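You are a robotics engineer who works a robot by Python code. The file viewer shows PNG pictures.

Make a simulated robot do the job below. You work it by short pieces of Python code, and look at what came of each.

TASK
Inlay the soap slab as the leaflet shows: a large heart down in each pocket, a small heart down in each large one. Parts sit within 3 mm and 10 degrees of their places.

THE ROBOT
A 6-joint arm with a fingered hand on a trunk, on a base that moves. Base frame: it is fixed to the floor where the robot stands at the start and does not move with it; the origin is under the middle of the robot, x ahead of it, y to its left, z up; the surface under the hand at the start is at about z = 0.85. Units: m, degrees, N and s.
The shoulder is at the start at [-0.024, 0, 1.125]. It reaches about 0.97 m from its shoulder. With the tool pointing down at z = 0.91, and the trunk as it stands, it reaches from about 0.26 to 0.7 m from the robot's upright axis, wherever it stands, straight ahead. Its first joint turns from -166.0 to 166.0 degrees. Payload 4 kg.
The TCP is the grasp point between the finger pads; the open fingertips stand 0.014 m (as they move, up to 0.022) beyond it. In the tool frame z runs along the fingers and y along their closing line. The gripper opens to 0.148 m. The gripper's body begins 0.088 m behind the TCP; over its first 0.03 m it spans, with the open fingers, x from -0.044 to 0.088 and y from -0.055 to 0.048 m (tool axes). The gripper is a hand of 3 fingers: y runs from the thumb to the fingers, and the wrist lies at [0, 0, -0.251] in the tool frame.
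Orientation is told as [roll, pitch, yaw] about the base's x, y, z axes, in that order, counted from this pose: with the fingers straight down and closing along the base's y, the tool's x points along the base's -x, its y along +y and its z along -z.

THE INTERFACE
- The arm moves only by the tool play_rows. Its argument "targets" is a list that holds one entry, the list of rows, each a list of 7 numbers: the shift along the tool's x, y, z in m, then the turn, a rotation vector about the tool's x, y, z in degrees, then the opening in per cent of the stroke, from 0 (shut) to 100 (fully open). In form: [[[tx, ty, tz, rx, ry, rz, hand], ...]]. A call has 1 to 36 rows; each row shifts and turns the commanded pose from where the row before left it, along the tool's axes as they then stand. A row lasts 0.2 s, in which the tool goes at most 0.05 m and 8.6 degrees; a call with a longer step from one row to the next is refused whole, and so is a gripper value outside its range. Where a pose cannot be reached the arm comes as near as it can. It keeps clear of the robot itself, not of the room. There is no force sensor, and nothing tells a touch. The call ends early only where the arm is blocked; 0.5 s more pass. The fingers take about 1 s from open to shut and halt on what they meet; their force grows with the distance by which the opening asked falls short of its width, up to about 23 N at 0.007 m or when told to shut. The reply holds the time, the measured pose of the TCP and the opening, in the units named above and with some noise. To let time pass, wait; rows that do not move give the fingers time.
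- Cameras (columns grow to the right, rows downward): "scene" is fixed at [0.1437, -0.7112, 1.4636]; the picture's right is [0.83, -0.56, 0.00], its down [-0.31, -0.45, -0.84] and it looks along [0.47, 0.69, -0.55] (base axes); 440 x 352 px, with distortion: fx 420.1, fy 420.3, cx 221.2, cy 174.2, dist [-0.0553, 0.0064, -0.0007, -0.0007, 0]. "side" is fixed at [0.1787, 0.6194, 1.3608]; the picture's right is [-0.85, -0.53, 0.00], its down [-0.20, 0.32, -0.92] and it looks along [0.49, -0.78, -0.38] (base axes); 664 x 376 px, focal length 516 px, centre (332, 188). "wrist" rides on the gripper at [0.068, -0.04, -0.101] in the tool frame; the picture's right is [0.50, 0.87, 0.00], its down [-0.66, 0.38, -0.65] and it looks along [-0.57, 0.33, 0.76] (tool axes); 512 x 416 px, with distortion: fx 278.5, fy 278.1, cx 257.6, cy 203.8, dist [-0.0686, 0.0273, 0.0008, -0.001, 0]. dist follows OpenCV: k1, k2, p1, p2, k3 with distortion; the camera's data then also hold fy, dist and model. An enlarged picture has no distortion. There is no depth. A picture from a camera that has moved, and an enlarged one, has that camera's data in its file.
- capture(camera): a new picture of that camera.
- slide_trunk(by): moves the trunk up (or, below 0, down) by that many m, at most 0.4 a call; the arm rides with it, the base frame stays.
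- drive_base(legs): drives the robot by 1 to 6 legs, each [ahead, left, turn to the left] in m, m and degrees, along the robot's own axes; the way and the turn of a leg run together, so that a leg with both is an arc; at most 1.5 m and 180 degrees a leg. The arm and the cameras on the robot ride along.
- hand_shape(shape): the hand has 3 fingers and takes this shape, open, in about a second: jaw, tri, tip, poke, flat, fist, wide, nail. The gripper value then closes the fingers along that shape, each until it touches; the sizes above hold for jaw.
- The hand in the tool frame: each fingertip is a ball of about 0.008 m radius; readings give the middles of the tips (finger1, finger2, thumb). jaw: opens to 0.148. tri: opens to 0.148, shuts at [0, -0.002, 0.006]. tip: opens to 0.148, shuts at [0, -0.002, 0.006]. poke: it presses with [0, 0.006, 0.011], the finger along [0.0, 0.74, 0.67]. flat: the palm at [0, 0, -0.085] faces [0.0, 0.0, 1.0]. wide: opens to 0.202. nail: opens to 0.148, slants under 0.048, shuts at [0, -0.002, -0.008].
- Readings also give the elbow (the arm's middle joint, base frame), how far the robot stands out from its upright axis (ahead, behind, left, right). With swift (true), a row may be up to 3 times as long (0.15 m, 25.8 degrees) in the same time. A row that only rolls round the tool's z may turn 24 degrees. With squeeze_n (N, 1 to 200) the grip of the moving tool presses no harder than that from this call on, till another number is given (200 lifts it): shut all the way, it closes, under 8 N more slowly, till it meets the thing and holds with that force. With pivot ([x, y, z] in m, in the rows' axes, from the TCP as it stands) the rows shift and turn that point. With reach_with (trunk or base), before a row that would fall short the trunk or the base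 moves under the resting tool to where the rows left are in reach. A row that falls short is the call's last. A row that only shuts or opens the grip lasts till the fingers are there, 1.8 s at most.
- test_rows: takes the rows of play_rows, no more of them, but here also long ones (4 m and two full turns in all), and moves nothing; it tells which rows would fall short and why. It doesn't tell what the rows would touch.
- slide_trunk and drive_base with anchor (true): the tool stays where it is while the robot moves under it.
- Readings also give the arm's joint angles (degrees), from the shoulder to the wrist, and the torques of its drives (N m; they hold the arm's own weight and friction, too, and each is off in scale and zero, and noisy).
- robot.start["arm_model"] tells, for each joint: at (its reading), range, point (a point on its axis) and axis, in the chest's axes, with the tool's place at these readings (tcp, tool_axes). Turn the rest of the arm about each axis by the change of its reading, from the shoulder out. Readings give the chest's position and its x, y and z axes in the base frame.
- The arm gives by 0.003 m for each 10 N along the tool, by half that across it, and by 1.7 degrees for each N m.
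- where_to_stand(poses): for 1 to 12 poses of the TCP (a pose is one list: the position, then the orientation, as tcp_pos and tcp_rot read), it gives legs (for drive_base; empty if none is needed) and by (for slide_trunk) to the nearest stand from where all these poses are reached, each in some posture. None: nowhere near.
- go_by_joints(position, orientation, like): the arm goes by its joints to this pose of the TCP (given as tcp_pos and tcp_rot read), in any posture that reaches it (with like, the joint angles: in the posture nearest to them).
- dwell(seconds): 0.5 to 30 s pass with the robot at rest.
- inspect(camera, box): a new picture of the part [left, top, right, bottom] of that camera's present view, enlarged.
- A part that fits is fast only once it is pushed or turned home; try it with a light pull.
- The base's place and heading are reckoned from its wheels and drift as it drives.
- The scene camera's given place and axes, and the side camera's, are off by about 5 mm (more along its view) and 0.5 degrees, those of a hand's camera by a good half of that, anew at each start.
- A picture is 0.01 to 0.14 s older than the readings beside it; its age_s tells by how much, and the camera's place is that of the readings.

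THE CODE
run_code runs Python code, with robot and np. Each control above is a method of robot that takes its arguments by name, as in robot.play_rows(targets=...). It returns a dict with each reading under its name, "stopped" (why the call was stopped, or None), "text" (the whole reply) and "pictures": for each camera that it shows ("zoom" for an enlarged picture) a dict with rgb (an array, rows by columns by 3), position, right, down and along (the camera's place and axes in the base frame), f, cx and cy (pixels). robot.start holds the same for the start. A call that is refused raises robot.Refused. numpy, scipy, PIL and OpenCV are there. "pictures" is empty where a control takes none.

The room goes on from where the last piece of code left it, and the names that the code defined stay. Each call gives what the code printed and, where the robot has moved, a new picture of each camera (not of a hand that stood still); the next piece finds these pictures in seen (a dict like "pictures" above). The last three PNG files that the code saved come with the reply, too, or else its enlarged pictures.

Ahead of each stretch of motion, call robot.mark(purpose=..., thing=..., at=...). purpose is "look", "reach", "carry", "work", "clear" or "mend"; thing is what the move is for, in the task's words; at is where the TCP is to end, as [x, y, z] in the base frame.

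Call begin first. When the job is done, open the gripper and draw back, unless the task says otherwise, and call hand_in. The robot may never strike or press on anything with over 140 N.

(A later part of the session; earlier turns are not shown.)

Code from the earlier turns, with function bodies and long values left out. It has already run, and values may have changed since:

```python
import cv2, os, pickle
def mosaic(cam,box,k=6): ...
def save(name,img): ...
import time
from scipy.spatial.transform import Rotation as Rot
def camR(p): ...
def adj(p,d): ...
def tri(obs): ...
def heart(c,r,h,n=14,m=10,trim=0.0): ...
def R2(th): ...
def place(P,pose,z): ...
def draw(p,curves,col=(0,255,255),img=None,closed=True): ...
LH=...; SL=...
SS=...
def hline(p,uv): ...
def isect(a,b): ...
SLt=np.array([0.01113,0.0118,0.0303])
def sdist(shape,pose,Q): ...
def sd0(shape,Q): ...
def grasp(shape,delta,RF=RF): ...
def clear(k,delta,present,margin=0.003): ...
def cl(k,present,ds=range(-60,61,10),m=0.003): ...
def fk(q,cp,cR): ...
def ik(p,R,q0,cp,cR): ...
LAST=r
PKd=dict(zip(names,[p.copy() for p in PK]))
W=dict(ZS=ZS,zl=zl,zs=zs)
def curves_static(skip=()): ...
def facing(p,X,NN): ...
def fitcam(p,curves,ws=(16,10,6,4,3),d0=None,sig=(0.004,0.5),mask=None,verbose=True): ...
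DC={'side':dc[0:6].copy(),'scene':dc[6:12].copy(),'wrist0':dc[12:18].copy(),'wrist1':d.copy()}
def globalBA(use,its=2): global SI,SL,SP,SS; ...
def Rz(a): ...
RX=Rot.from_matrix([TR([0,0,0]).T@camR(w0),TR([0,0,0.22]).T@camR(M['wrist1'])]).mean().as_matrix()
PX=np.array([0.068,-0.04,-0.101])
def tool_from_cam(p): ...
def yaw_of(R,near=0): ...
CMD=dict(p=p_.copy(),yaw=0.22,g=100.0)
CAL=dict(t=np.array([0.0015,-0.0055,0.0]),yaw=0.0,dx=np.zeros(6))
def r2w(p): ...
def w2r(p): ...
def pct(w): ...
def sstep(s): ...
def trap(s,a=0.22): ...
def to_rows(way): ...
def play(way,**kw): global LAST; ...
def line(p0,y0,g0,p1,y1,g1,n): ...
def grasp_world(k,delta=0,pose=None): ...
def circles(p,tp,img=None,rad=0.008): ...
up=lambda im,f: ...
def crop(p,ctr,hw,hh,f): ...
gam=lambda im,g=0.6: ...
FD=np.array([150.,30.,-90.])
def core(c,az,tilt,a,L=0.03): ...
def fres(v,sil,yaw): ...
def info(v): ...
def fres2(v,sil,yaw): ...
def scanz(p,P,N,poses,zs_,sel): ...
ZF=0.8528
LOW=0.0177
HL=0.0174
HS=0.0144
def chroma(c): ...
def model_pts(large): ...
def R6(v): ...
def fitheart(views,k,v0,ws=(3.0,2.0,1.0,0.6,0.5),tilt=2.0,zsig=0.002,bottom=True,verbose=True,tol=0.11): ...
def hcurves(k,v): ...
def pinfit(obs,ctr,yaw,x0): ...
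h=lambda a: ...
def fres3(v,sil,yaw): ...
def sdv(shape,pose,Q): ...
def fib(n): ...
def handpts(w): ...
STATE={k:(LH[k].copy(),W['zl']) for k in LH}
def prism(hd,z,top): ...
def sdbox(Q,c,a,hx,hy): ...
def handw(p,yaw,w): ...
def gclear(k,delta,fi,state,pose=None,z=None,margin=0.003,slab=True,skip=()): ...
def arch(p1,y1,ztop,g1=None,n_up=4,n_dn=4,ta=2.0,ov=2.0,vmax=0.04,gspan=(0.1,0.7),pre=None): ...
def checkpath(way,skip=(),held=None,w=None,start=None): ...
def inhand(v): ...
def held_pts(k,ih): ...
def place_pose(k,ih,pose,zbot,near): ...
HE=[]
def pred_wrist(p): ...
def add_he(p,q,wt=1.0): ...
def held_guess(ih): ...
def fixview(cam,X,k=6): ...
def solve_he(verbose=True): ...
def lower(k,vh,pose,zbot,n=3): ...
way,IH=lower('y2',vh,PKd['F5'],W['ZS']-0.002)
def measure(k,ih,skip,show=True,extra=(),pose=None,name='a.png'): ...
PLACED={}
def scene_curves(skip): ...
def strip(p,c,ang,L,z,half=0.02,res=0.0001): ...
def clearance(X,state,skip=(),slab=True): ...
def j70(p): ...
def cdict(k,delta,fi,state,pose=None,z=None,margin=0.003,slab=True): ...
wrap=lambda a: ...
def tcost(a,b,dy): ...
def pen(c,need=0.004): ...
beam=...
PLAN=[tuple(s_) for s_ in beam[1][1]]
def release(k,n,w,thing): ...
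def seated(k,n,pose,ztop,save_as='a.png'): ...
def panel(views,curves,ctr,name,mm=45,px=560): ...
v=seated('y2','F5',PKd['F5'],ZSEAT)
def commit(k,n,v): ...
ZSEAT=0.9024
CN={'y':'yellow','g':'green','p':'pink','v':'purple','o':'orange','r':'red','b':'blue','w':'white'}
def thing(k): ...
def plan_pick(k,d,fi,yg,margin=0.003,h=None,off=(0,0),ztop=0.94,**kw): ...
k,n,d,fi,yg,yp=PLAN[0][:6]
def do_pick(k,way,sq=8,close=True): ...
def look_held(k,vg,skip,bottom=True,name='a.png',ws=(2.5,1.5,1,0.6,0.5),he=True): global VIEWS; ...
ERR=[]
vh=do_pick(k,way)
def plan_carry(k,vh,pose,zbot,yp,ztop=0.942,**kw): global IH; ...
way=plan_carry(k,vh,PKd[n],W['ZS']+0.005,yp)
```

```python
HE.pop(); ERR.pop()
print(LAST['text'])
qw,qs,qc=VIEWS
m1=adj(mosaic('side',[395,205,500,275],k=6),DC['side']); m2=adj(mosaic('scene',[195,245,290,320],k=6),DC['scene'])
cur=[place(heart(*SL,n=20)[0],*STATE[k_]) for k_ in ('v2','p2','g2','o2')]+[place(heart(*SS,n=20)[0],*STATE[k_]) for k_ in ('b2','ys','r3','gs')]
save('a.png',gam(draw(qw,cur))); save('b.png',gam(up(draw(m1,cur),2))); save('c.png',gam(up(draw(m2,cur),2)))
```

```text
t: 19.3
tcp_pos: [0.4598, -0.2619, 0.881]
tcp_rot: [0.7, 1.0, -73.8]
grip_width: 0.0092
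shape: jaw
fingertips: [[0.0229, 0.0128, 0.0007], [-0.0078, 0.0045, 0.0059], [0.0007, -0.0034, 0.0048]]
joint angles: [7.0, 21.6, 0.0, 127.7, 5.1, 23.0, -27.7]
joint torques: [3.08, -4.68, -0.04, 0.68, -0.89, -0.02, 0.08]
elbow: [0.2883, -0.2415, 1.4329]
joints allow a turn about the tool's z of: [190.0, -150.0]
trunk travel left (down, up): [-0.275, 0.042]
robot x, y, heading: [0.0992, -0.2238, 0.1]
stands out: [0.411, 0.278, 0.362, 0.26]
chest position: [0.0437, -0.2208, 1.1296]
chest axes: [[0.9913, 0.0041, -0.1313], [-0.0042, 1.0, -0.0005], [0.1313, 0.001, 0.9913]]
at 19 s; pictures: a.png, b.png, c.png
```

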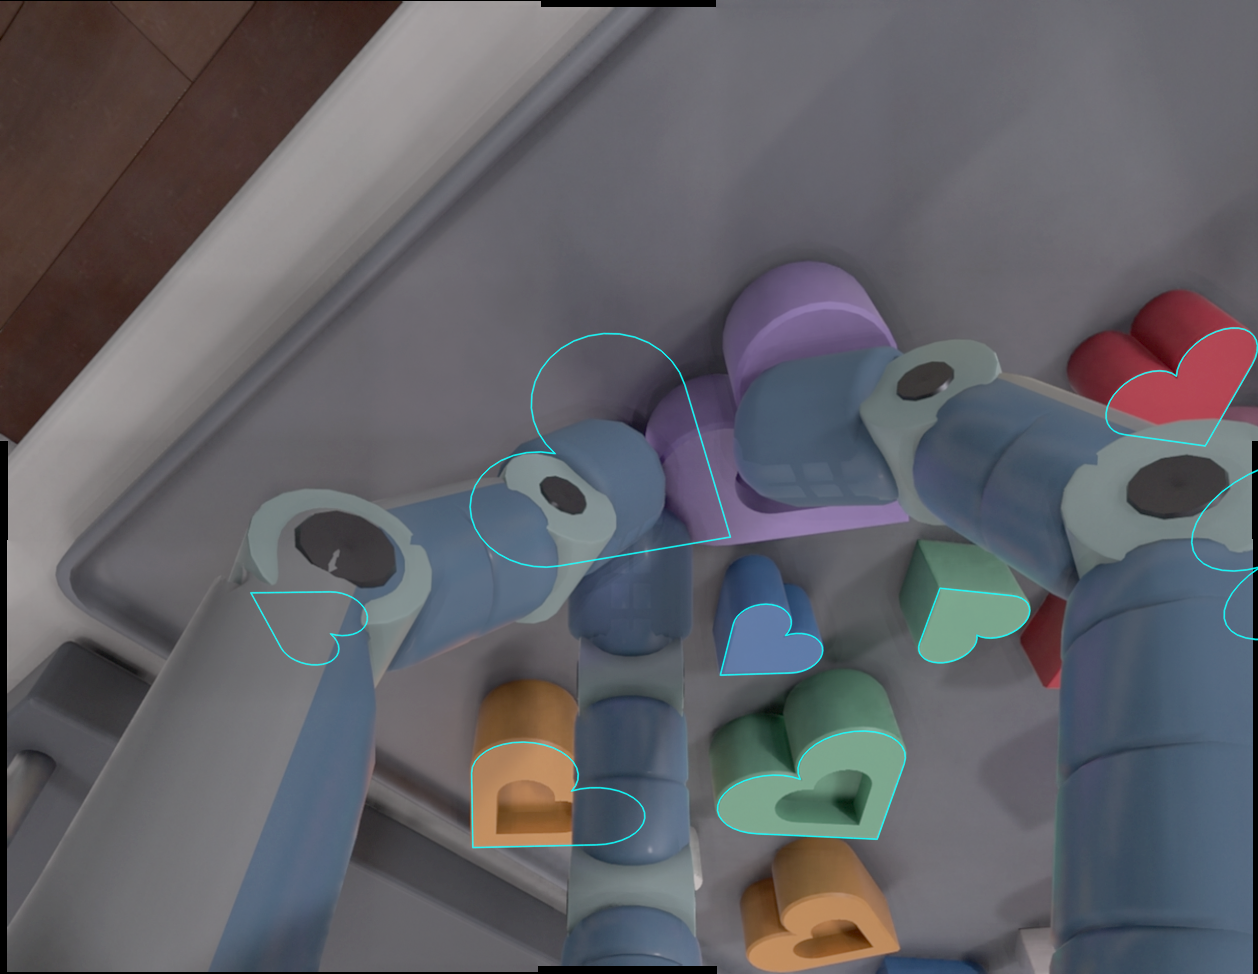

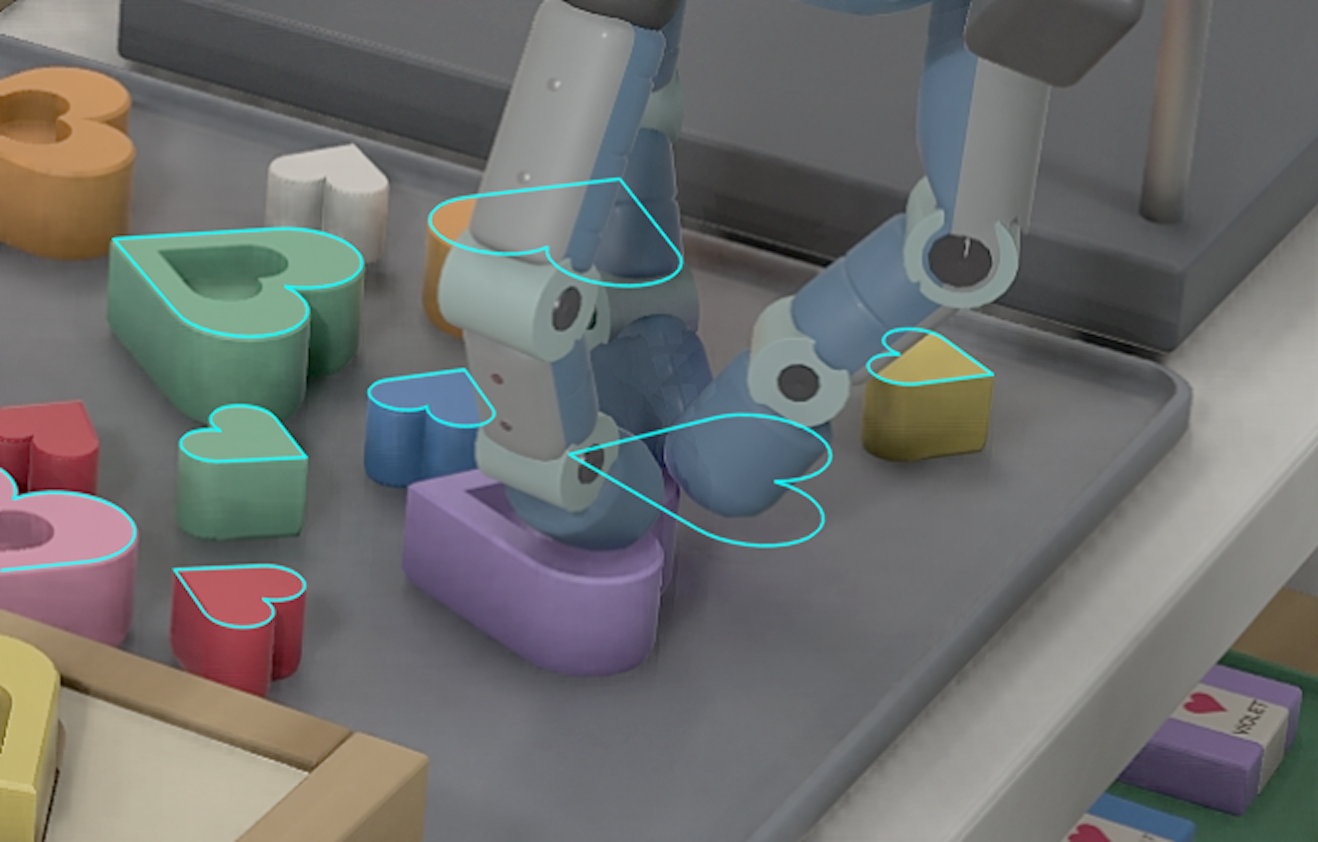

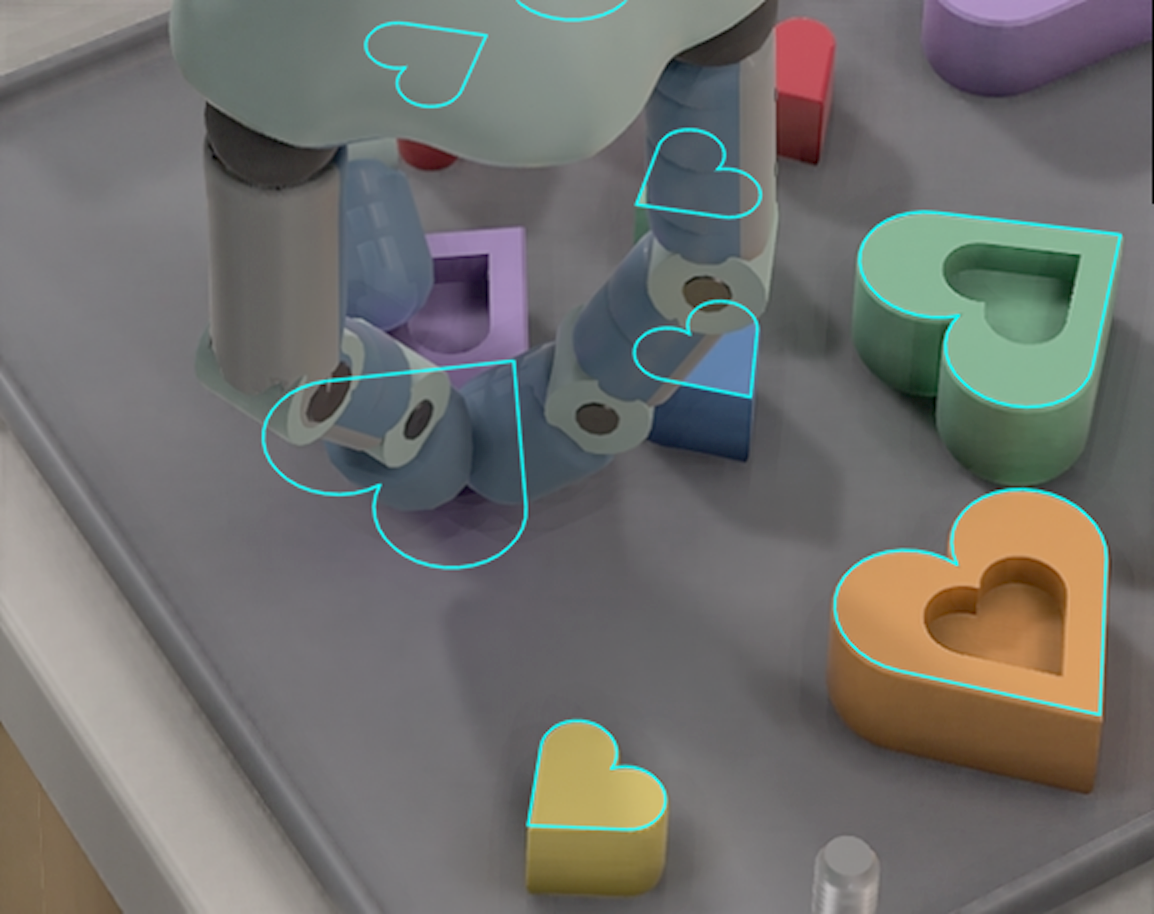

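```python
tipw=tri([(m1,(408/2,483/2)),(m2,(525/2,228/2)),(qw,(908,520))]); print(tipw)
th=np.radians(-168); vg=np.r_[tipw[:2]+0.030*np.array([np.cos(th),np.sin(th)]),W['zl'],0,0,th]
v=fitheart([qw,m1,m2],'v2',vg,ws=(2.5,1.5,1,0.6,0.5),tilt=0.3,zsig=0.0003)
panel([qw,m1,m2],hcurves('v2',v),v[:3],'a.png')
STATE['v2']=(v[[0,1,5]],W['zl']); LH['v2']=v[[0,1,5]]
cur_={k_:s_ for k_,s_ in STATE.items()}
for d_ in (-20,-10,0,10,20): print(d_,[gclear('v2',d_,f_,cur_) for f_ in range(3)])
```

```text
[ 0.49764891 -0.23875922  0.86952956]
v2 pos [ 468.05 -245.74  870.18] tilt [0.7 0.3] yaw -166.44 n [39, 50, 46] med mm 0.063 sd [0.03 0.04 0.05] [0.2 0.2 0.2]
-20 [(0.2, 'b2'), (0.3, 'b2'), (0.3, 'b2')]
-10 [(-3.8, 'b2'), (-3.6, 'b2'), (-3.6, 'b2')]
0 [(-4.2, 'b2'), (-5.4, 'b2'), (-5.4, 'b2')]
10 [(-3.2, 'b2'), (-4.3, 'b2'), (-4.3, 'b2')]
20 [(-0.3, 'b2'), (-1.0, 'b2'), (-1.0, 'b2')]
at 19 s; pictures: a.png
```

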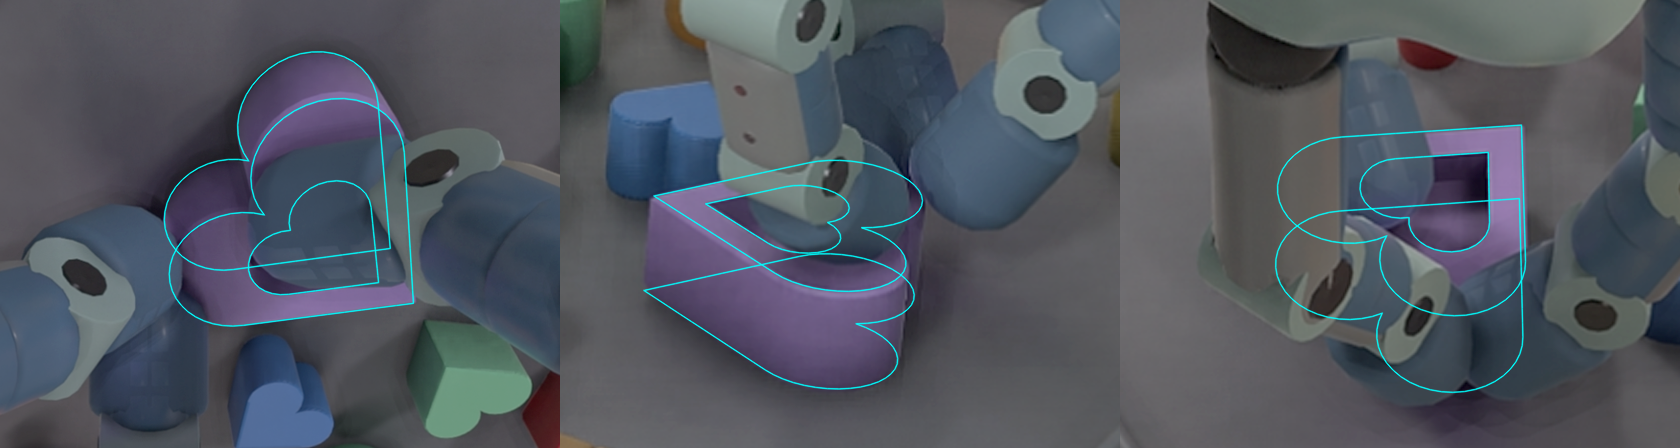

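```python
for d_ in (-45,-40,-35,-30,-25,25,30,35,40): print(d_,[gclear('v2',d_,f_,cur_) for f_ in range(3)],grasp(SLt,d_)[2].round(0))
```

```text
-45 [(8.8, 'gs'), (9.1, 'gs'), (8.8, 'gs')] [13.  5. 33.]
-40 [(7.1, 'r3'), (8.8, 'r3'), (7.1, 'r3')] [17.  7. 28.]
-35 [(5.1, 'r3'), (7.3, 'r3'), (5.1, 'r3')] [21.  9. 23.]
-30 [(3.3, 'r3'), (6.3, 'r3'), (3.3, 'r3')] [24. 12. 18.]
-25 [(2.5, 'r3'), (3.3, 'b2'), (2.5, 'r3')] [27. 14. 13.]
25 [(1.8, 'b2'), (1.5, 'b2'), (1.5, 'b2')] [-27. -13. -14.]
30 [(4.4, 'b2'), (3.5, 'gs'), (3.5, 'gs')] [-24. -18. -12.]
35 [(2.4, 'gs'), (0.7, 'gs'), (0.7, 'gs')] [-21. -23.  -9.]
40 [(0.0, 'gs'), (-1.3, 'gs'), (-1.3, 'gs')] [-17. -28.  -7.]
at 19 s; pictures: none, as the robot has not moved
```

```python
d,fi=-30,2
xy,th,wd=grasp_world('v2',d,STATE['v2'][0]); ph_=w2r(np.r_[xy,0.894]); yh=-100+wrap(th-FD[fi]-CAL['yaw']+100); print(ph_,yh,wd)
p0=CMD['p'].copy(); y0=CMD['yaw']
way=[(p0+[0,0,0.004],y0,pct(0.036)),(p0+[0,0,0.014],y0,pct(0.036)),(p0+[0,0,0.023],y0,pct(0.036))]
n_=7
for i in range(1,n_+1):
    a=float(sstep(i/n_)); way.append((np.r_[p0[:2]+(ph_-p0)[:2]*a,p0[2]+0.023+0.003*np.sin(np.pi*i/n_)+(ph_[2]-p0[2]-0.023)*a],y0+(yh-y0)*a,pct(0.036) if i<2 else pct(wd+0.006)))
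robot.mark(purpose='mend',thing='large purple heart',at=[float(a) for a in ph_])
r=play(way); print(r['fingertips'])
def look_hover(k,name='a.png'):
    # hand's place in the world and the heart's place, from above
    global VIEWS
    mw=mosaic('wrist',[60,20,460,330],k=3)
    qw,d=fitcam(pred_wrist(mw),scene_curves([k]),ws=(10,6,4,3),sig=(0.002,0.3)); add_he(mw,qw)
    po,top=STATE[k]; vg=np.array([*po[:2],top,0,0,po[2]])
    qs,qc=fixview('side',vg[:3]),fixview('scene',vg[:3]); VIEWS=[qw,qs,qc]
    v=fitheart([qw,qs,qc],k,vg,ws=(2.5,1.5,1,0.6,0.5),tilt=0.3,zsig=0.0003)
    print('  heart off its known place mm',((v[:3]-vg[:3])*1e3).round(2),'deg',np.degrees(v[5]-vg[5]).round(1))
    cw=qw['position']; Rw=camR(qw)@Rot.from_rotvec(CAL['dx'][3:]).as_matrix().T; Rt=Rw@RX.T; pt=cw-Rw@CAL['dx'][:3]-Rt@PX
    e=pt-r2w(CMD['p']); ey=yaw_of(Rt,CMD['yaw'])-CMD['yaw']-CAL['yaw']
    print('  hand off aim mm',(e*1e3).round(2),'yaw',round(ey,2)); ERR.append((CMD['p'].copy(),CMD['yaw'],e))
    panel([qw,qs,qc],hcurves(k,v),v[:3],name,mm=50 if k in LH else 35)
    return v,e
v,e=look_hover('v2')
```

```text
[ 0.47380971 -0.24120402  0.894     ] -106.38889370384783 0.04066356822782602
t 21.6 err mm [-0.5 -1.5  0. ] tilt [0.0, -0.1] yaw err 0.09 width 0.0457 j7 12.7
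[[0.0277, 0.0148, 0.0065], [-0.0271, 0.016, 0.0062], [-0.0006, -0.0307, 0.0064]]
fitcam n 202 med 0.22 [-1.39 -0.5   0.67] [-0.03  0.26 -0.55]
v2 pos [ 467.98 -245.33  870.21] tilt [0.1 0.1] yaw -166.66 n [80, 86, 78] med mm 0.05 sd [0.02 0.03 0.03] [0.1 0.1 0.1]
  heart off its known place mm [-0.07  0.41  0.  ] deg -0.2
  hand off aim mm [ 0.63 -0.57  0.82] yaw 0.69
at 22 s; pictures: scene, wrist, side, a.png
```

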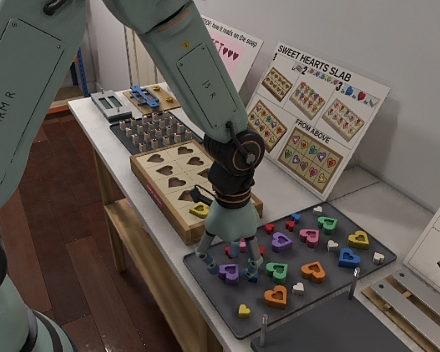

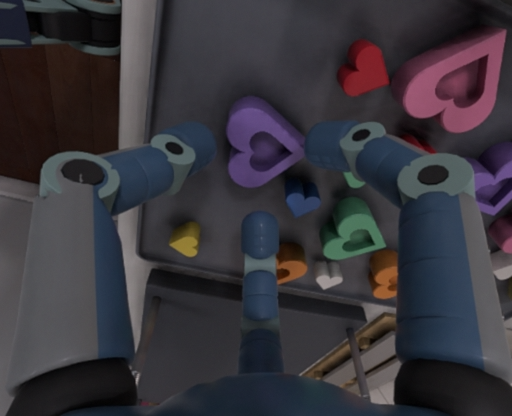

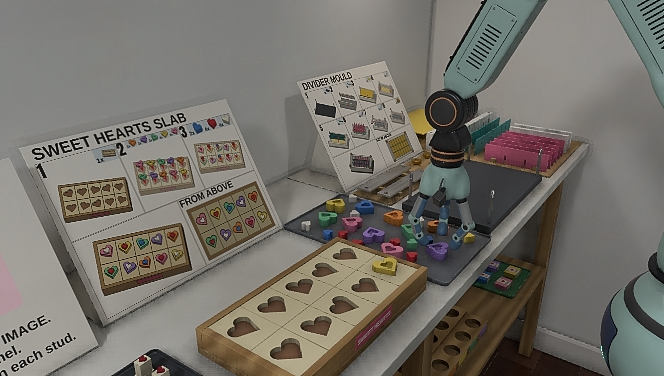

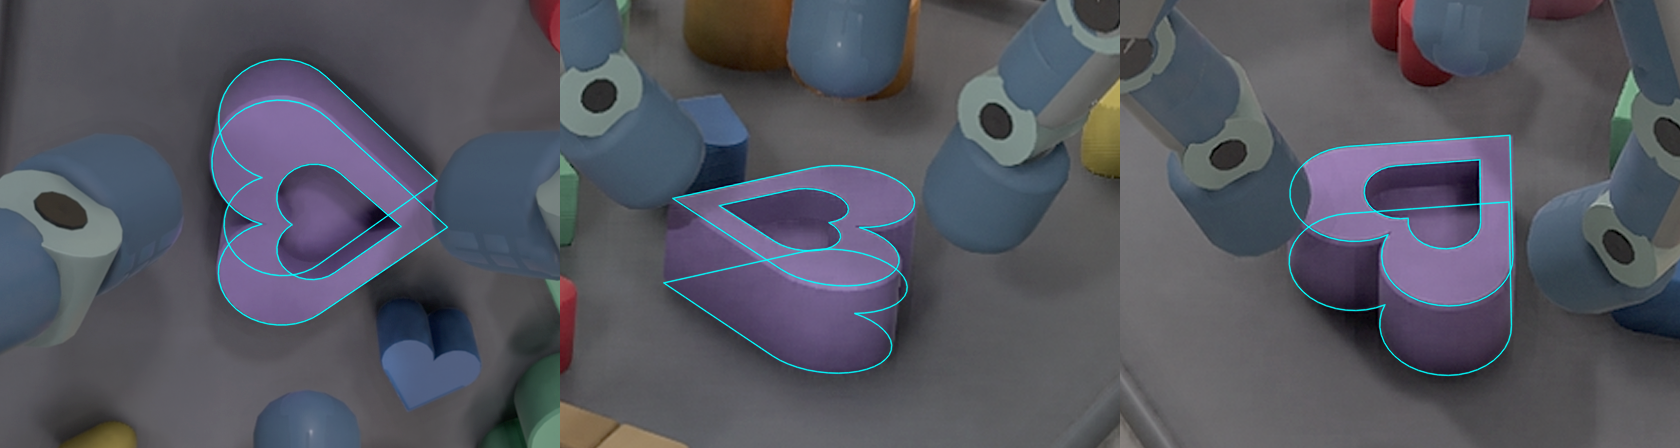

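```python
HE.pop(); ERR.pop()
time.sleep(0.5)
c=robot.capture(camera='wrist'); print(c['text'],info(c['pictures']['wrist']))
v,e=look_hover('v2')
```

```text
taken {'position': [0.456, -0.1648, 0.9965], 'right': [0.9714, 0.2377, -0.0004], 'down': [0.1798, -0.734, 0.6549], 'along': [0.1554, -0.6362, -0.7558], 'f': 278.5, 'cx': 257.6, 'cy': 203.8, 'fy': 278.1, 'dist': [-0.0686, 0.0273, 0.0008, -0.001, 0.0], 'model': 'radial', 'age_s': 0.104, 'rgb': (416, 512, 3)}
fitcam n 200 med 0.2 [-1.4  -0.51  0.68] [-0.03  0.26 -0.54]
v2 pos [ 467.99 -245.33  870.21] tilt [0.1 0.1] yaw -166.65 n [83, 90, 79] med mm 0.053 sd [0.02 0.03 0.03] [0.1 0.1 0.1]
  heart off its known place mm [-0.07  0.41  0.  ] deg -0.2
  hand off aim mm [ 0.63 -0.57  0.8 ] yaw 0.69
at 22 s; pictures: a.png
```

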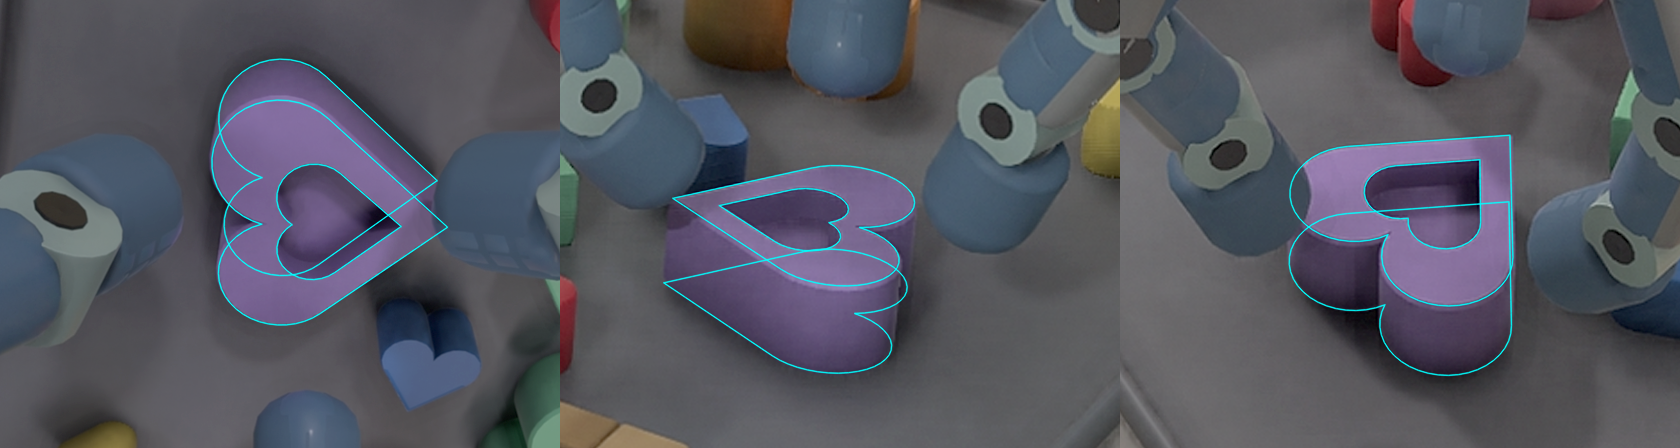

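```python
HE.pop(); ERR.pop()
STATE['v2']=(v[[0,1,5]],W['zl']); LH['v2']=v[[0,1,5]]
def descend(k,d,fi,e=np.zeros(3),h=None,off=(0,0),n=4):
    xy,th,wd=grasp_world(k,d,STATE[k][0]); h=h if h is not None else (0.0028 if k in LH else 0.0010)
    p1=w2r(np.r_[xy+off,ZF+h+LOW]-e); y1=CMD['yaw']+wrap(th-FD[fi]-CAL['yaw']-CMD['yaw']); p0=CMD['p'].copy(); y0=CMD['yaw']
    print('descend by',((p1-p0)*1e3).round(1),round(y1-y0,1))
    way=[(np.r_[p0[:2]+(p1-p0)[:2]*sstep(i/2),p0[2]+(p1-p0)[2]*sstep(i/n)],y0+(y1-y0)*float(sstep(i/2)),CMD['g']) for i in range(1,n+1)]
    checkpath(way); return way
way=descend('v2',-30,2)
robot.mark(purpose='mend',thing='large purple heart',at=[float(a) for a in way[-1][0]])
r=play(way+[way[-1]]); print(r['fingertips'])
v,e=look_hover('v2')
```

```text
descend by [ -0.1   0.4 -20.7] -0.2
clear 8v2 4v2 3v2 3r3
t 22.6 err mm [-0.2 -1.7  1.3] tilt [-0.1, -0.2] yaw err -0.1 width 0.0457 j7 13.0
[[0.0277, 0.0148, 0.0065], [-0.0271, 0.016, 0.0062], [-0.0006, -0.0307, 0.0064]]
fitcam n 172 med 0.16 [ 1.03 -0.32  0.21] [-0.1   0.05  0.05]
v2 pos [ 468.   -245.3   870.22] tilt [0.1 0.1] yaw -166.69 n [83, 92, 85] med mm 0.066 sd [0.02 0.03 0.03] [0.1 0.1 0.1]
  heart off its known place mm [0.01 0.03 0.01] deg -0.0
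  hand off aim mm [ 0.97 -0.86  0.7 ] yaw -0.12
at 23 s; pictures: scene, wrist, side, a.png
```

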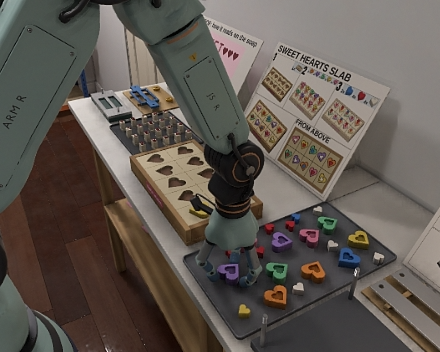

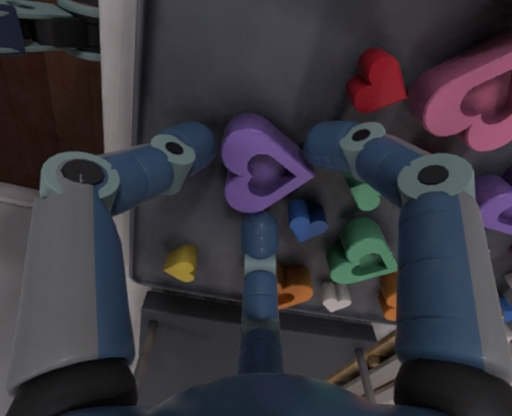

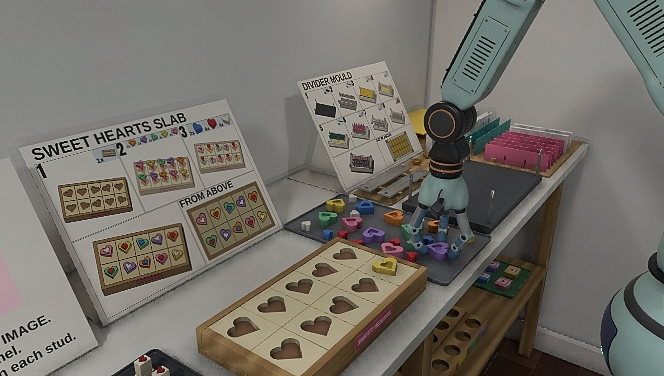

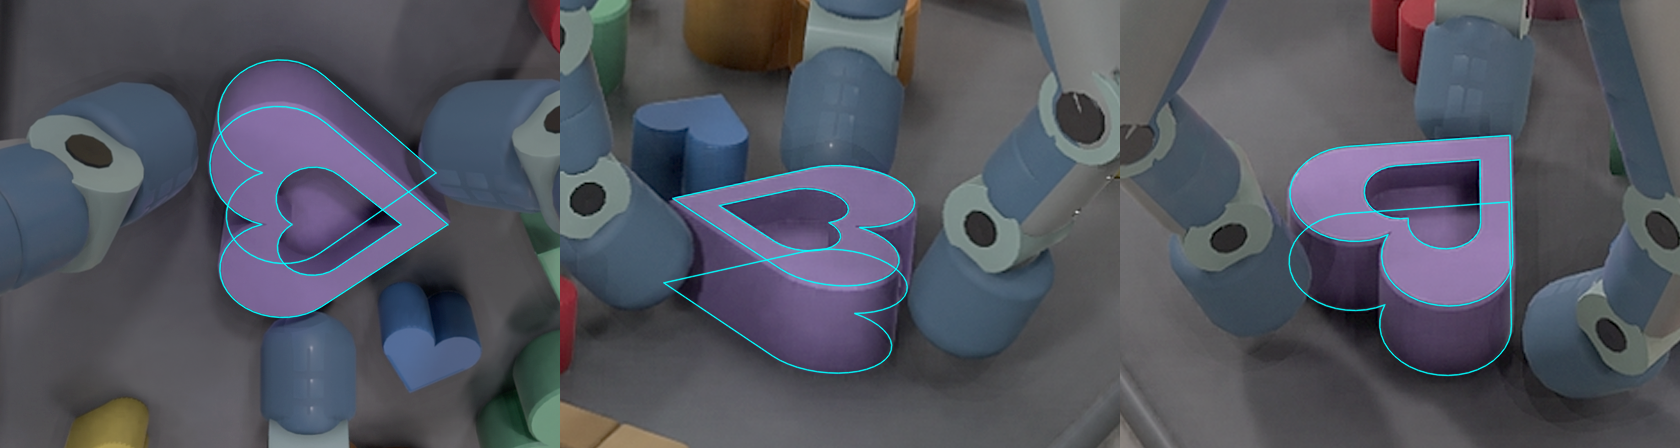

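```python
ZF=0.8522
p1=CMD['p']+[-0.0008,0.0007,-0.0021]
robot.mark(purpose='mend',thing='large purple heart',at=[float(a) for a in p1])
r=play([(p1,CMD['yaw'],CMD['g']),(p1,CMD['yaw'],CMD['g']),(p1,CMD['yaw'],0.0)],squeeze_n=6); print(r['fingertips'])
k='v2'
vh=look_held(k,np.array([*STATE[k][0][:2],STATE[k][1]+0.0005,0,0,STATE[k][0][2]]),[k])
```

```text
t 24.0 err mm [-0.  -1.6  0.5] tilt [-0.1, -0.2] yaw err -0.1 width 0.0331 j7 13.0
[[0.0175, 0.0104, 0.0052], [-0.0197, 0.0122, 0.0051], [0.0002, -0.0233, 0.0051]]
fitcam n 158 med 0.23 [-0.7   0.08 -0.09] [-0.07  0.04 -0.1 ]
v2 pos [ 466.51 -246.74  870.48] tilt [ 0.9 -0.6] yaw -184.59 n [80] med mm 0.047 sd [0.04 0.17 0.23] [0.3 0.3 0.2]
v2 pos [ 466.45 -246.42  871.03] tilt [ 0.7 -0.2] yaw -184.68 n [69, 75, 74] med mm 0.067 sd [0.02 0.03 0.03] [0.1 0.2 0.1]
  off guess mm [-1.54 -1.09  0.32] deg -18.0
  hand off aim mm [ 0.65 -1.14 -0.09] yaw -0.09
at 24 s; pictures: scene, wrist, side, a.png
```

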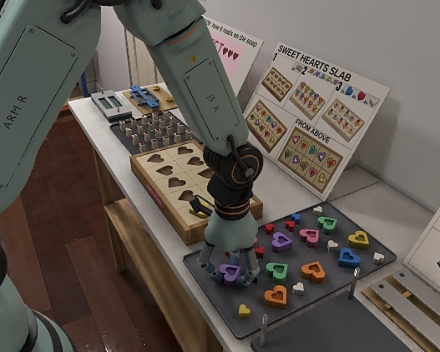

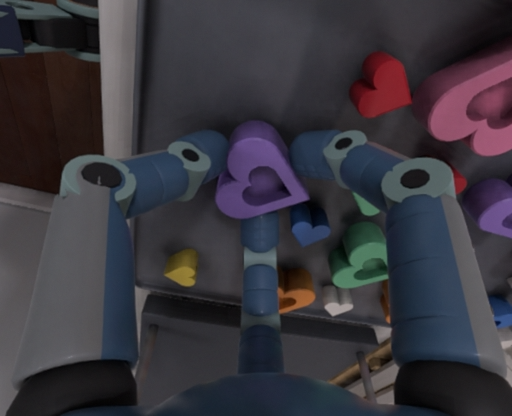

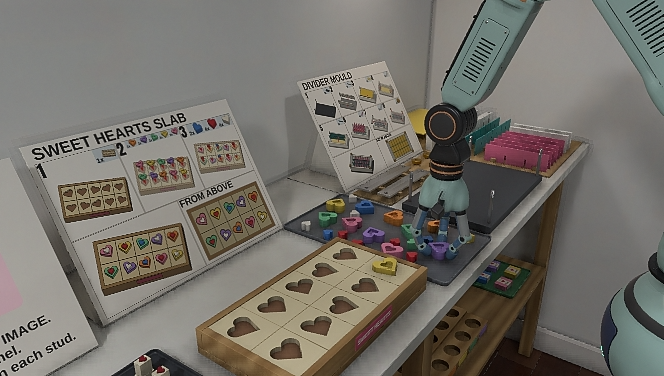

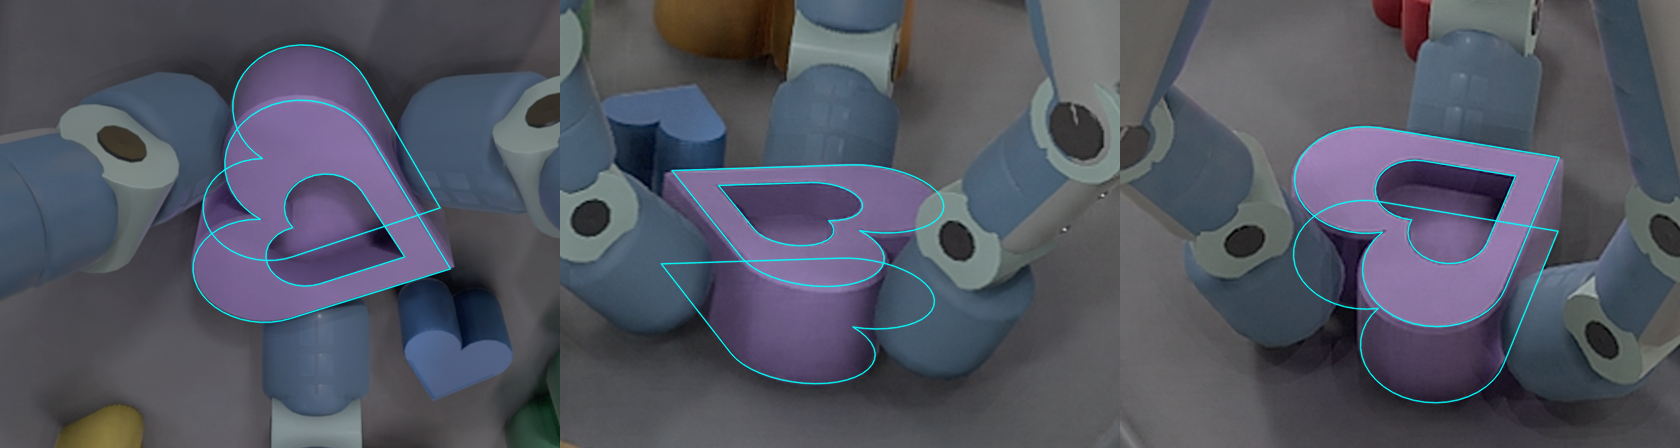

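```python
def arch(p1,y1,ztop,g1=None,n_up=4,n_dn=4,ta=2.0,ov=2.0,vmax=0.038,gspan=(0.1,0.7),pre=None,acc=3.0):
    p0,y0,g0=(CMD['p'].copy(),CMD['yaw'],CMD['g']) if pre is None else pre; p1=np.array(p1); g1=g0 if g1 is None else g1
    D=np.linalg.norm((p1-p0)[:2])
    Ttr=max(D/vmax+acc,abs(y1-y0)/8.4+acc,2*acc+0.5); n=int(np.ceil(ta+Ttr-ov+n_dn)); Ttr=n-n_dn+ov-ta
    way=[]
    for t in range(1,n+1):
        a=float(trap((t-ta)/Ttr,acc/Ttr)); z=p0[2]+(ztop-p0[2])*sstep(t/n_up)+(p1[2]-ztop)*sstep((t-(n-n_dn))/n_dn)
        way.append((np.r_[p0[:2]+(p1-p0)[:2]*a,z],y0+(y1-y0)*a,g0 if (t-ta)/Ttr<0.25 else g1))
    return way
def do_carry(k,n,way,pose):
    robot.mark(purpose='carry',thing=thing(k),at=[float(a) for a in way[-1][0]-[0,0,0.007]])
    r=play(way+[way[-1]]); print(r['fingertips'])
    v=look_held(k,held_guess(IH),[k,n]); report(k,v,pose); return v
def report(k,v,pose):
    H=HL if k in LH else HS; cu=np.array([-0.007 if k in LH else -0.003,0,0])
    b=v[:3]+R6(v)@(cu+[0,0,-H]); t=pose[:2]+R2(pose[2])@cu[:2]
    print('  vs target: bottom centre off mm',((b[:2]-t)*1e3).round(2),'yaw',round(float(wrap(np.degrees(v[5]-pose[2]))),2),'bottom z',round(b[2]*1e3,2))
n='F2'
way=plan_carry(k,vh,PKd[n],W['ZS']+0.005,50,ta=1.8,ov=2)
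vh=do_carry(k,n,way,PKd[n])
```

```text
clear 6r3 13b2 33b2 65rim 64box 50box 38box 30box 25y2 22y2 22y2 21y2 21y2 22y2 22y2 26y2 31slab 31slab 31slab 31slab 31slab 31slab 24slab 11slab 4slab
v2 rows 25 0.025 8.1 every row is in reach
t 29.5 err mm [-0.7 -1.4  1. ] tilt [0.1, 0.1] yaw err 0.01 width 0.0322 j7 -97.4
[[0.0201, 0.0097, 0.0056], [-0.02, 0.0101, 0.0057], [-0.0004, -0.0208, 0.0051]]
fitcam n 114 med 0.11 [0.52 0.97 1.2 ] [ 0.03  0.03 -0.14]
v2 pos [526.82 106.66 916.23] tilt [-0.7 -0.3] yaw -39.9 n [72] med mm 0.06 sd [0.05 0.22 0.3 ] [0.3 0.4 0.2]
v2 pos [526.82 106.55 916.48] tilt [-0.6  0.1] yaw -39.55 n [69, 80, 80] med mm 0.052 sd [0.02 0.03 0.02] [0.1 0.1 0.1]
  off guess mm [ 0.03 -0.86  1.64] deg -10.4
  hand off aim mm [0.18 1.48 1.49] yaw 0.04
  vs target: bottom centre off mm [0.84 0.16] yaw -10.36 bottom z 899.05
at 30 s; pictures: scene, wrist, side, a.png
```

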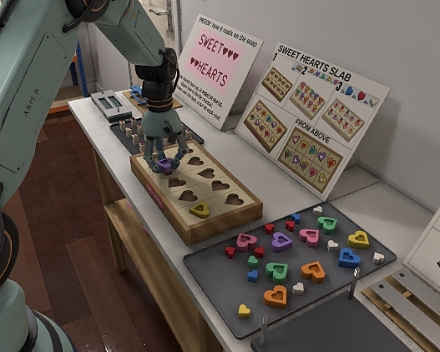

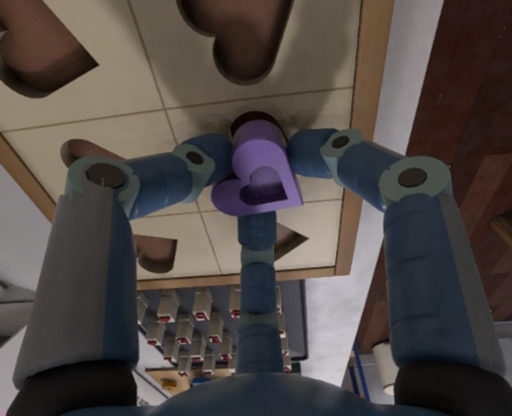

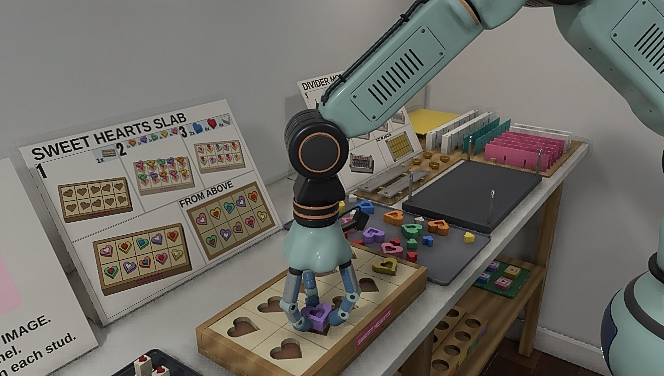

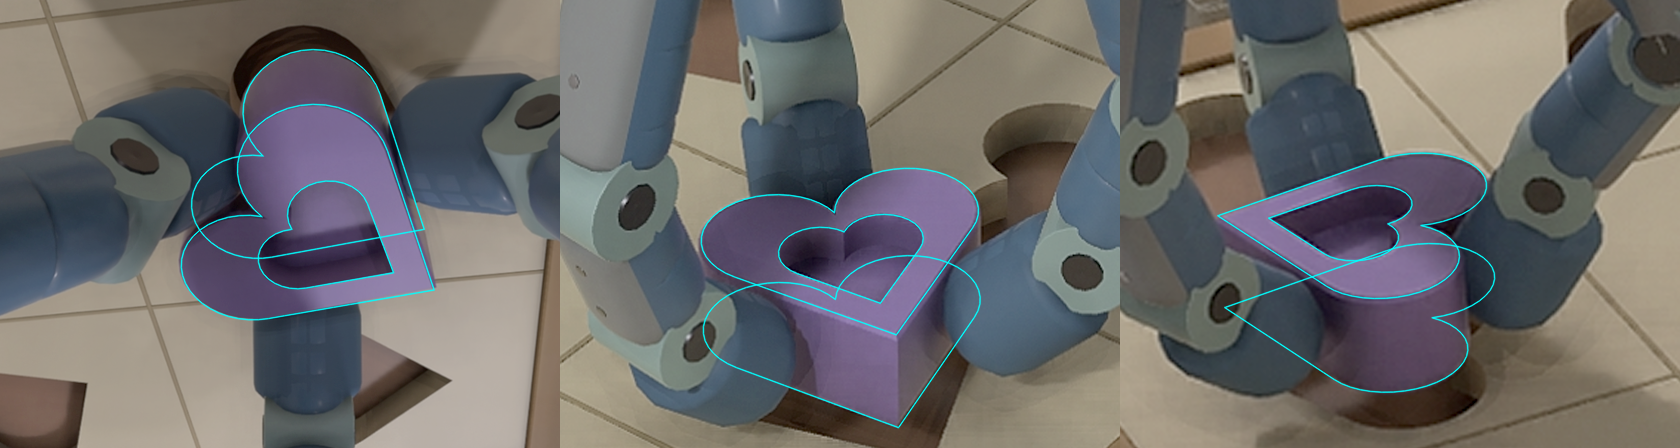

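```python
def lower(k,vh,pose,zbot):
    global IH
    IH=inhand(vh); p1,y1=place_pose(k,IH,pose,zbot,CMD['yaw']); p0=CMD['p'].copy(); y0=CMD['yaw']
    print('correction mm',((p1-p0)*1e3).round(2),'deg',round(y1-y0,2))
    if abs(y1-y0)>4: fx=[0.3,0.75,1,1,1]; fz=[0.05,0.2,0.45,0.8,1]
    else: fx=[0.8,1,1]; fz=[0.25,0.7,1.0]
    way=[(np.r_[p0[:2]+(p1-p0)[:2]*a,p0[2]+(p1-p0)[2]*b],y0+(y1-y0)*a,CMD['g']) for a,b in zip(fx,fz)]
    robot.mark(purpose='carry',thing=thing(k),at=[float(a) for a in p1])
    r=play(way+[way[-1]]); print(r['fingertips'])
    v=look_held(k,held_guess(IH),[k,n],bottom=False); report(k,v,pose); return v
vh=lower(k,vh,PKd[n],W['ZS']-0.0007)
```

```text
correction mm [-0.53 -0.12 -7.28] deg 10.35
t 30.8 err mm [-0.5 -0.1  1.7] tilt [0.1, 0.3] yaw err -0.04 width 0.0325 j7 -107.7
[[0.0201, 0.0097, 0.0056], [-0.02, 0.0101, 0.0057], [-0.0004, -0.0208, 0.0051]]
fitcam n 89 med 0.11 [-1.37  1.35  2.26] [-0.08  0.01 -0.04]
v2 pos [527.19 107.44 909.53] tilt [-0.5 -1.5] yaw -29.49 n [69] med mm 0.061 sd [0.03 0.21 0.28] [0.3 0.4 0.2]
v2 pos [527.22 107.65 909.33] tilt [-0.3 -0.8] yaw -29.09 n [63, 66, 69] med mm 0.051 sd [0.02 0.03 0.02] [0.1 0.1 0.1]
  off guess mm [0.57 0.2  0.13] deg 0.1
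  hand off aim mm [0.51 1.95 1.32] yaw 0.02
  vs target: bottom centre off mm [0.8  0.31] yaw 0.11 bottom z 891.83
at 31 s; pictures: scene, wrist, side, a.png
```

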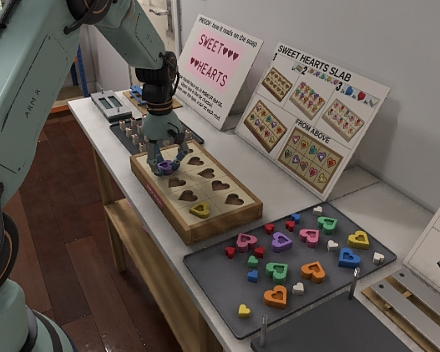

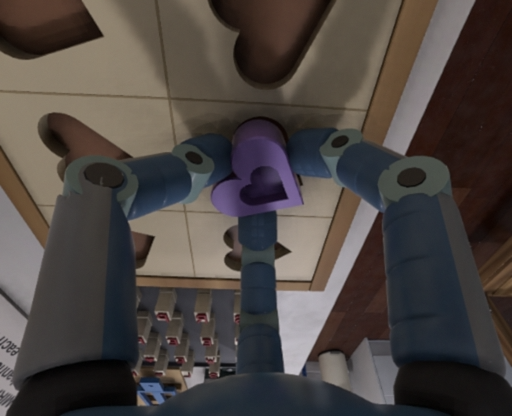

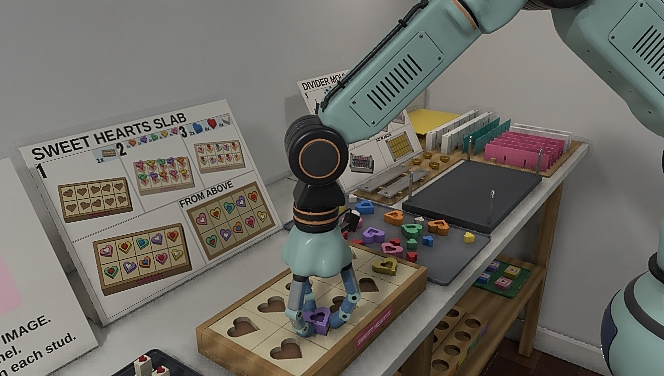

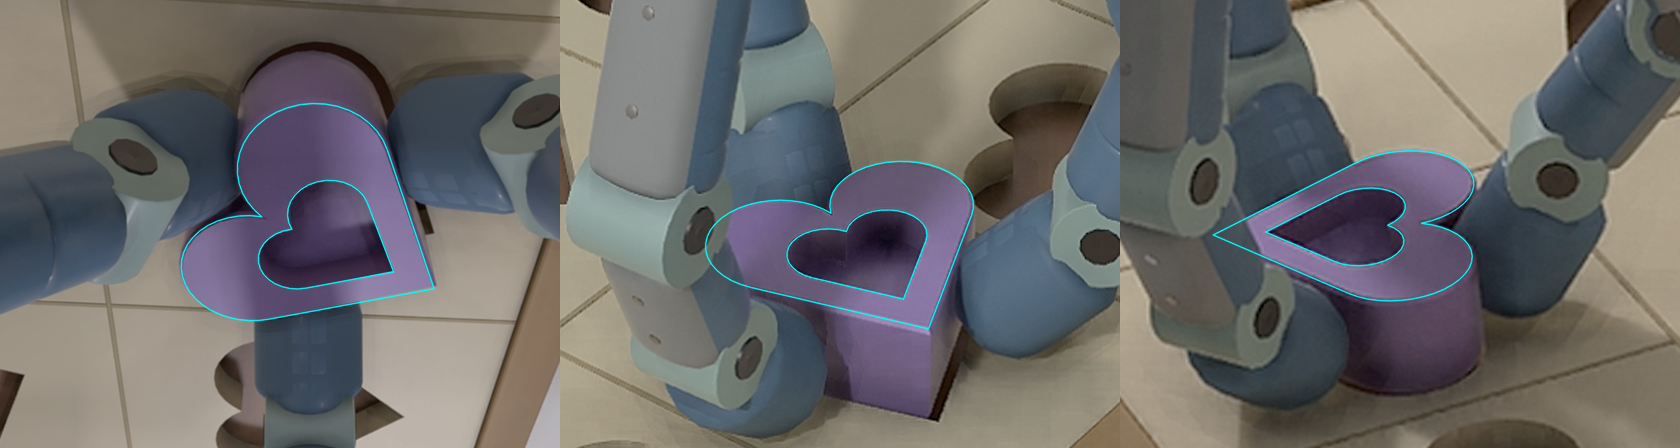

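```python
release(k,n,0.039,thing(k))
v=seated(k,n,PKd[n],ZSEAT); commit(k,n,v)
for p_,y_,e_ in ERR: print((p_*1e3).round(0),round(y_),(e_*1e3).round(2))
solve_he()
```

```text
t 31.9 err mm [-0.4 -0.1  1.3] tilt [0.1, 0.3] yaw err -0.04 width 0.0382 j7 -107.7
[[0.0211, 0.0111, 0.0055], [-0.0218, 0.011, 0.0043], [-0.0004, -0.0241, 0.0053]]
fitcam n 91 med 0.12 [-1.47  1.29  2.26] [-0.07  0.02 -0.01]
v2 pos [527.45 107.33 902.54] tilt [0.  0.7] yaw -29.86 n [61, 61, 71] med mm 0.061 sd [0.02 0.03 0.03] [0.1 0.1 0.1]
  off place mm [0.81 0.08 0.14] deg -0.7
[ 474. -241.  873.] -107 [ 0.97 -0.86  0.7 ]
[ 473. -240.  871.] -107 [ 0.65 -1.14 -0.09]
[522. 115. 915.] 49 [0.18 1.48 1.49]
[521. 115. 908.] 59 [0.51 1.95 1.32]
HE t [-1.02 -4.84] yaw -0.031 [-1.44  0.99  3.24] [-0.31  0.24 -0.02] last res mm [ 1.51  1.08 -0.57] rms 0.6
at 32 s; pictures: scene, wrist, side, a.png
```

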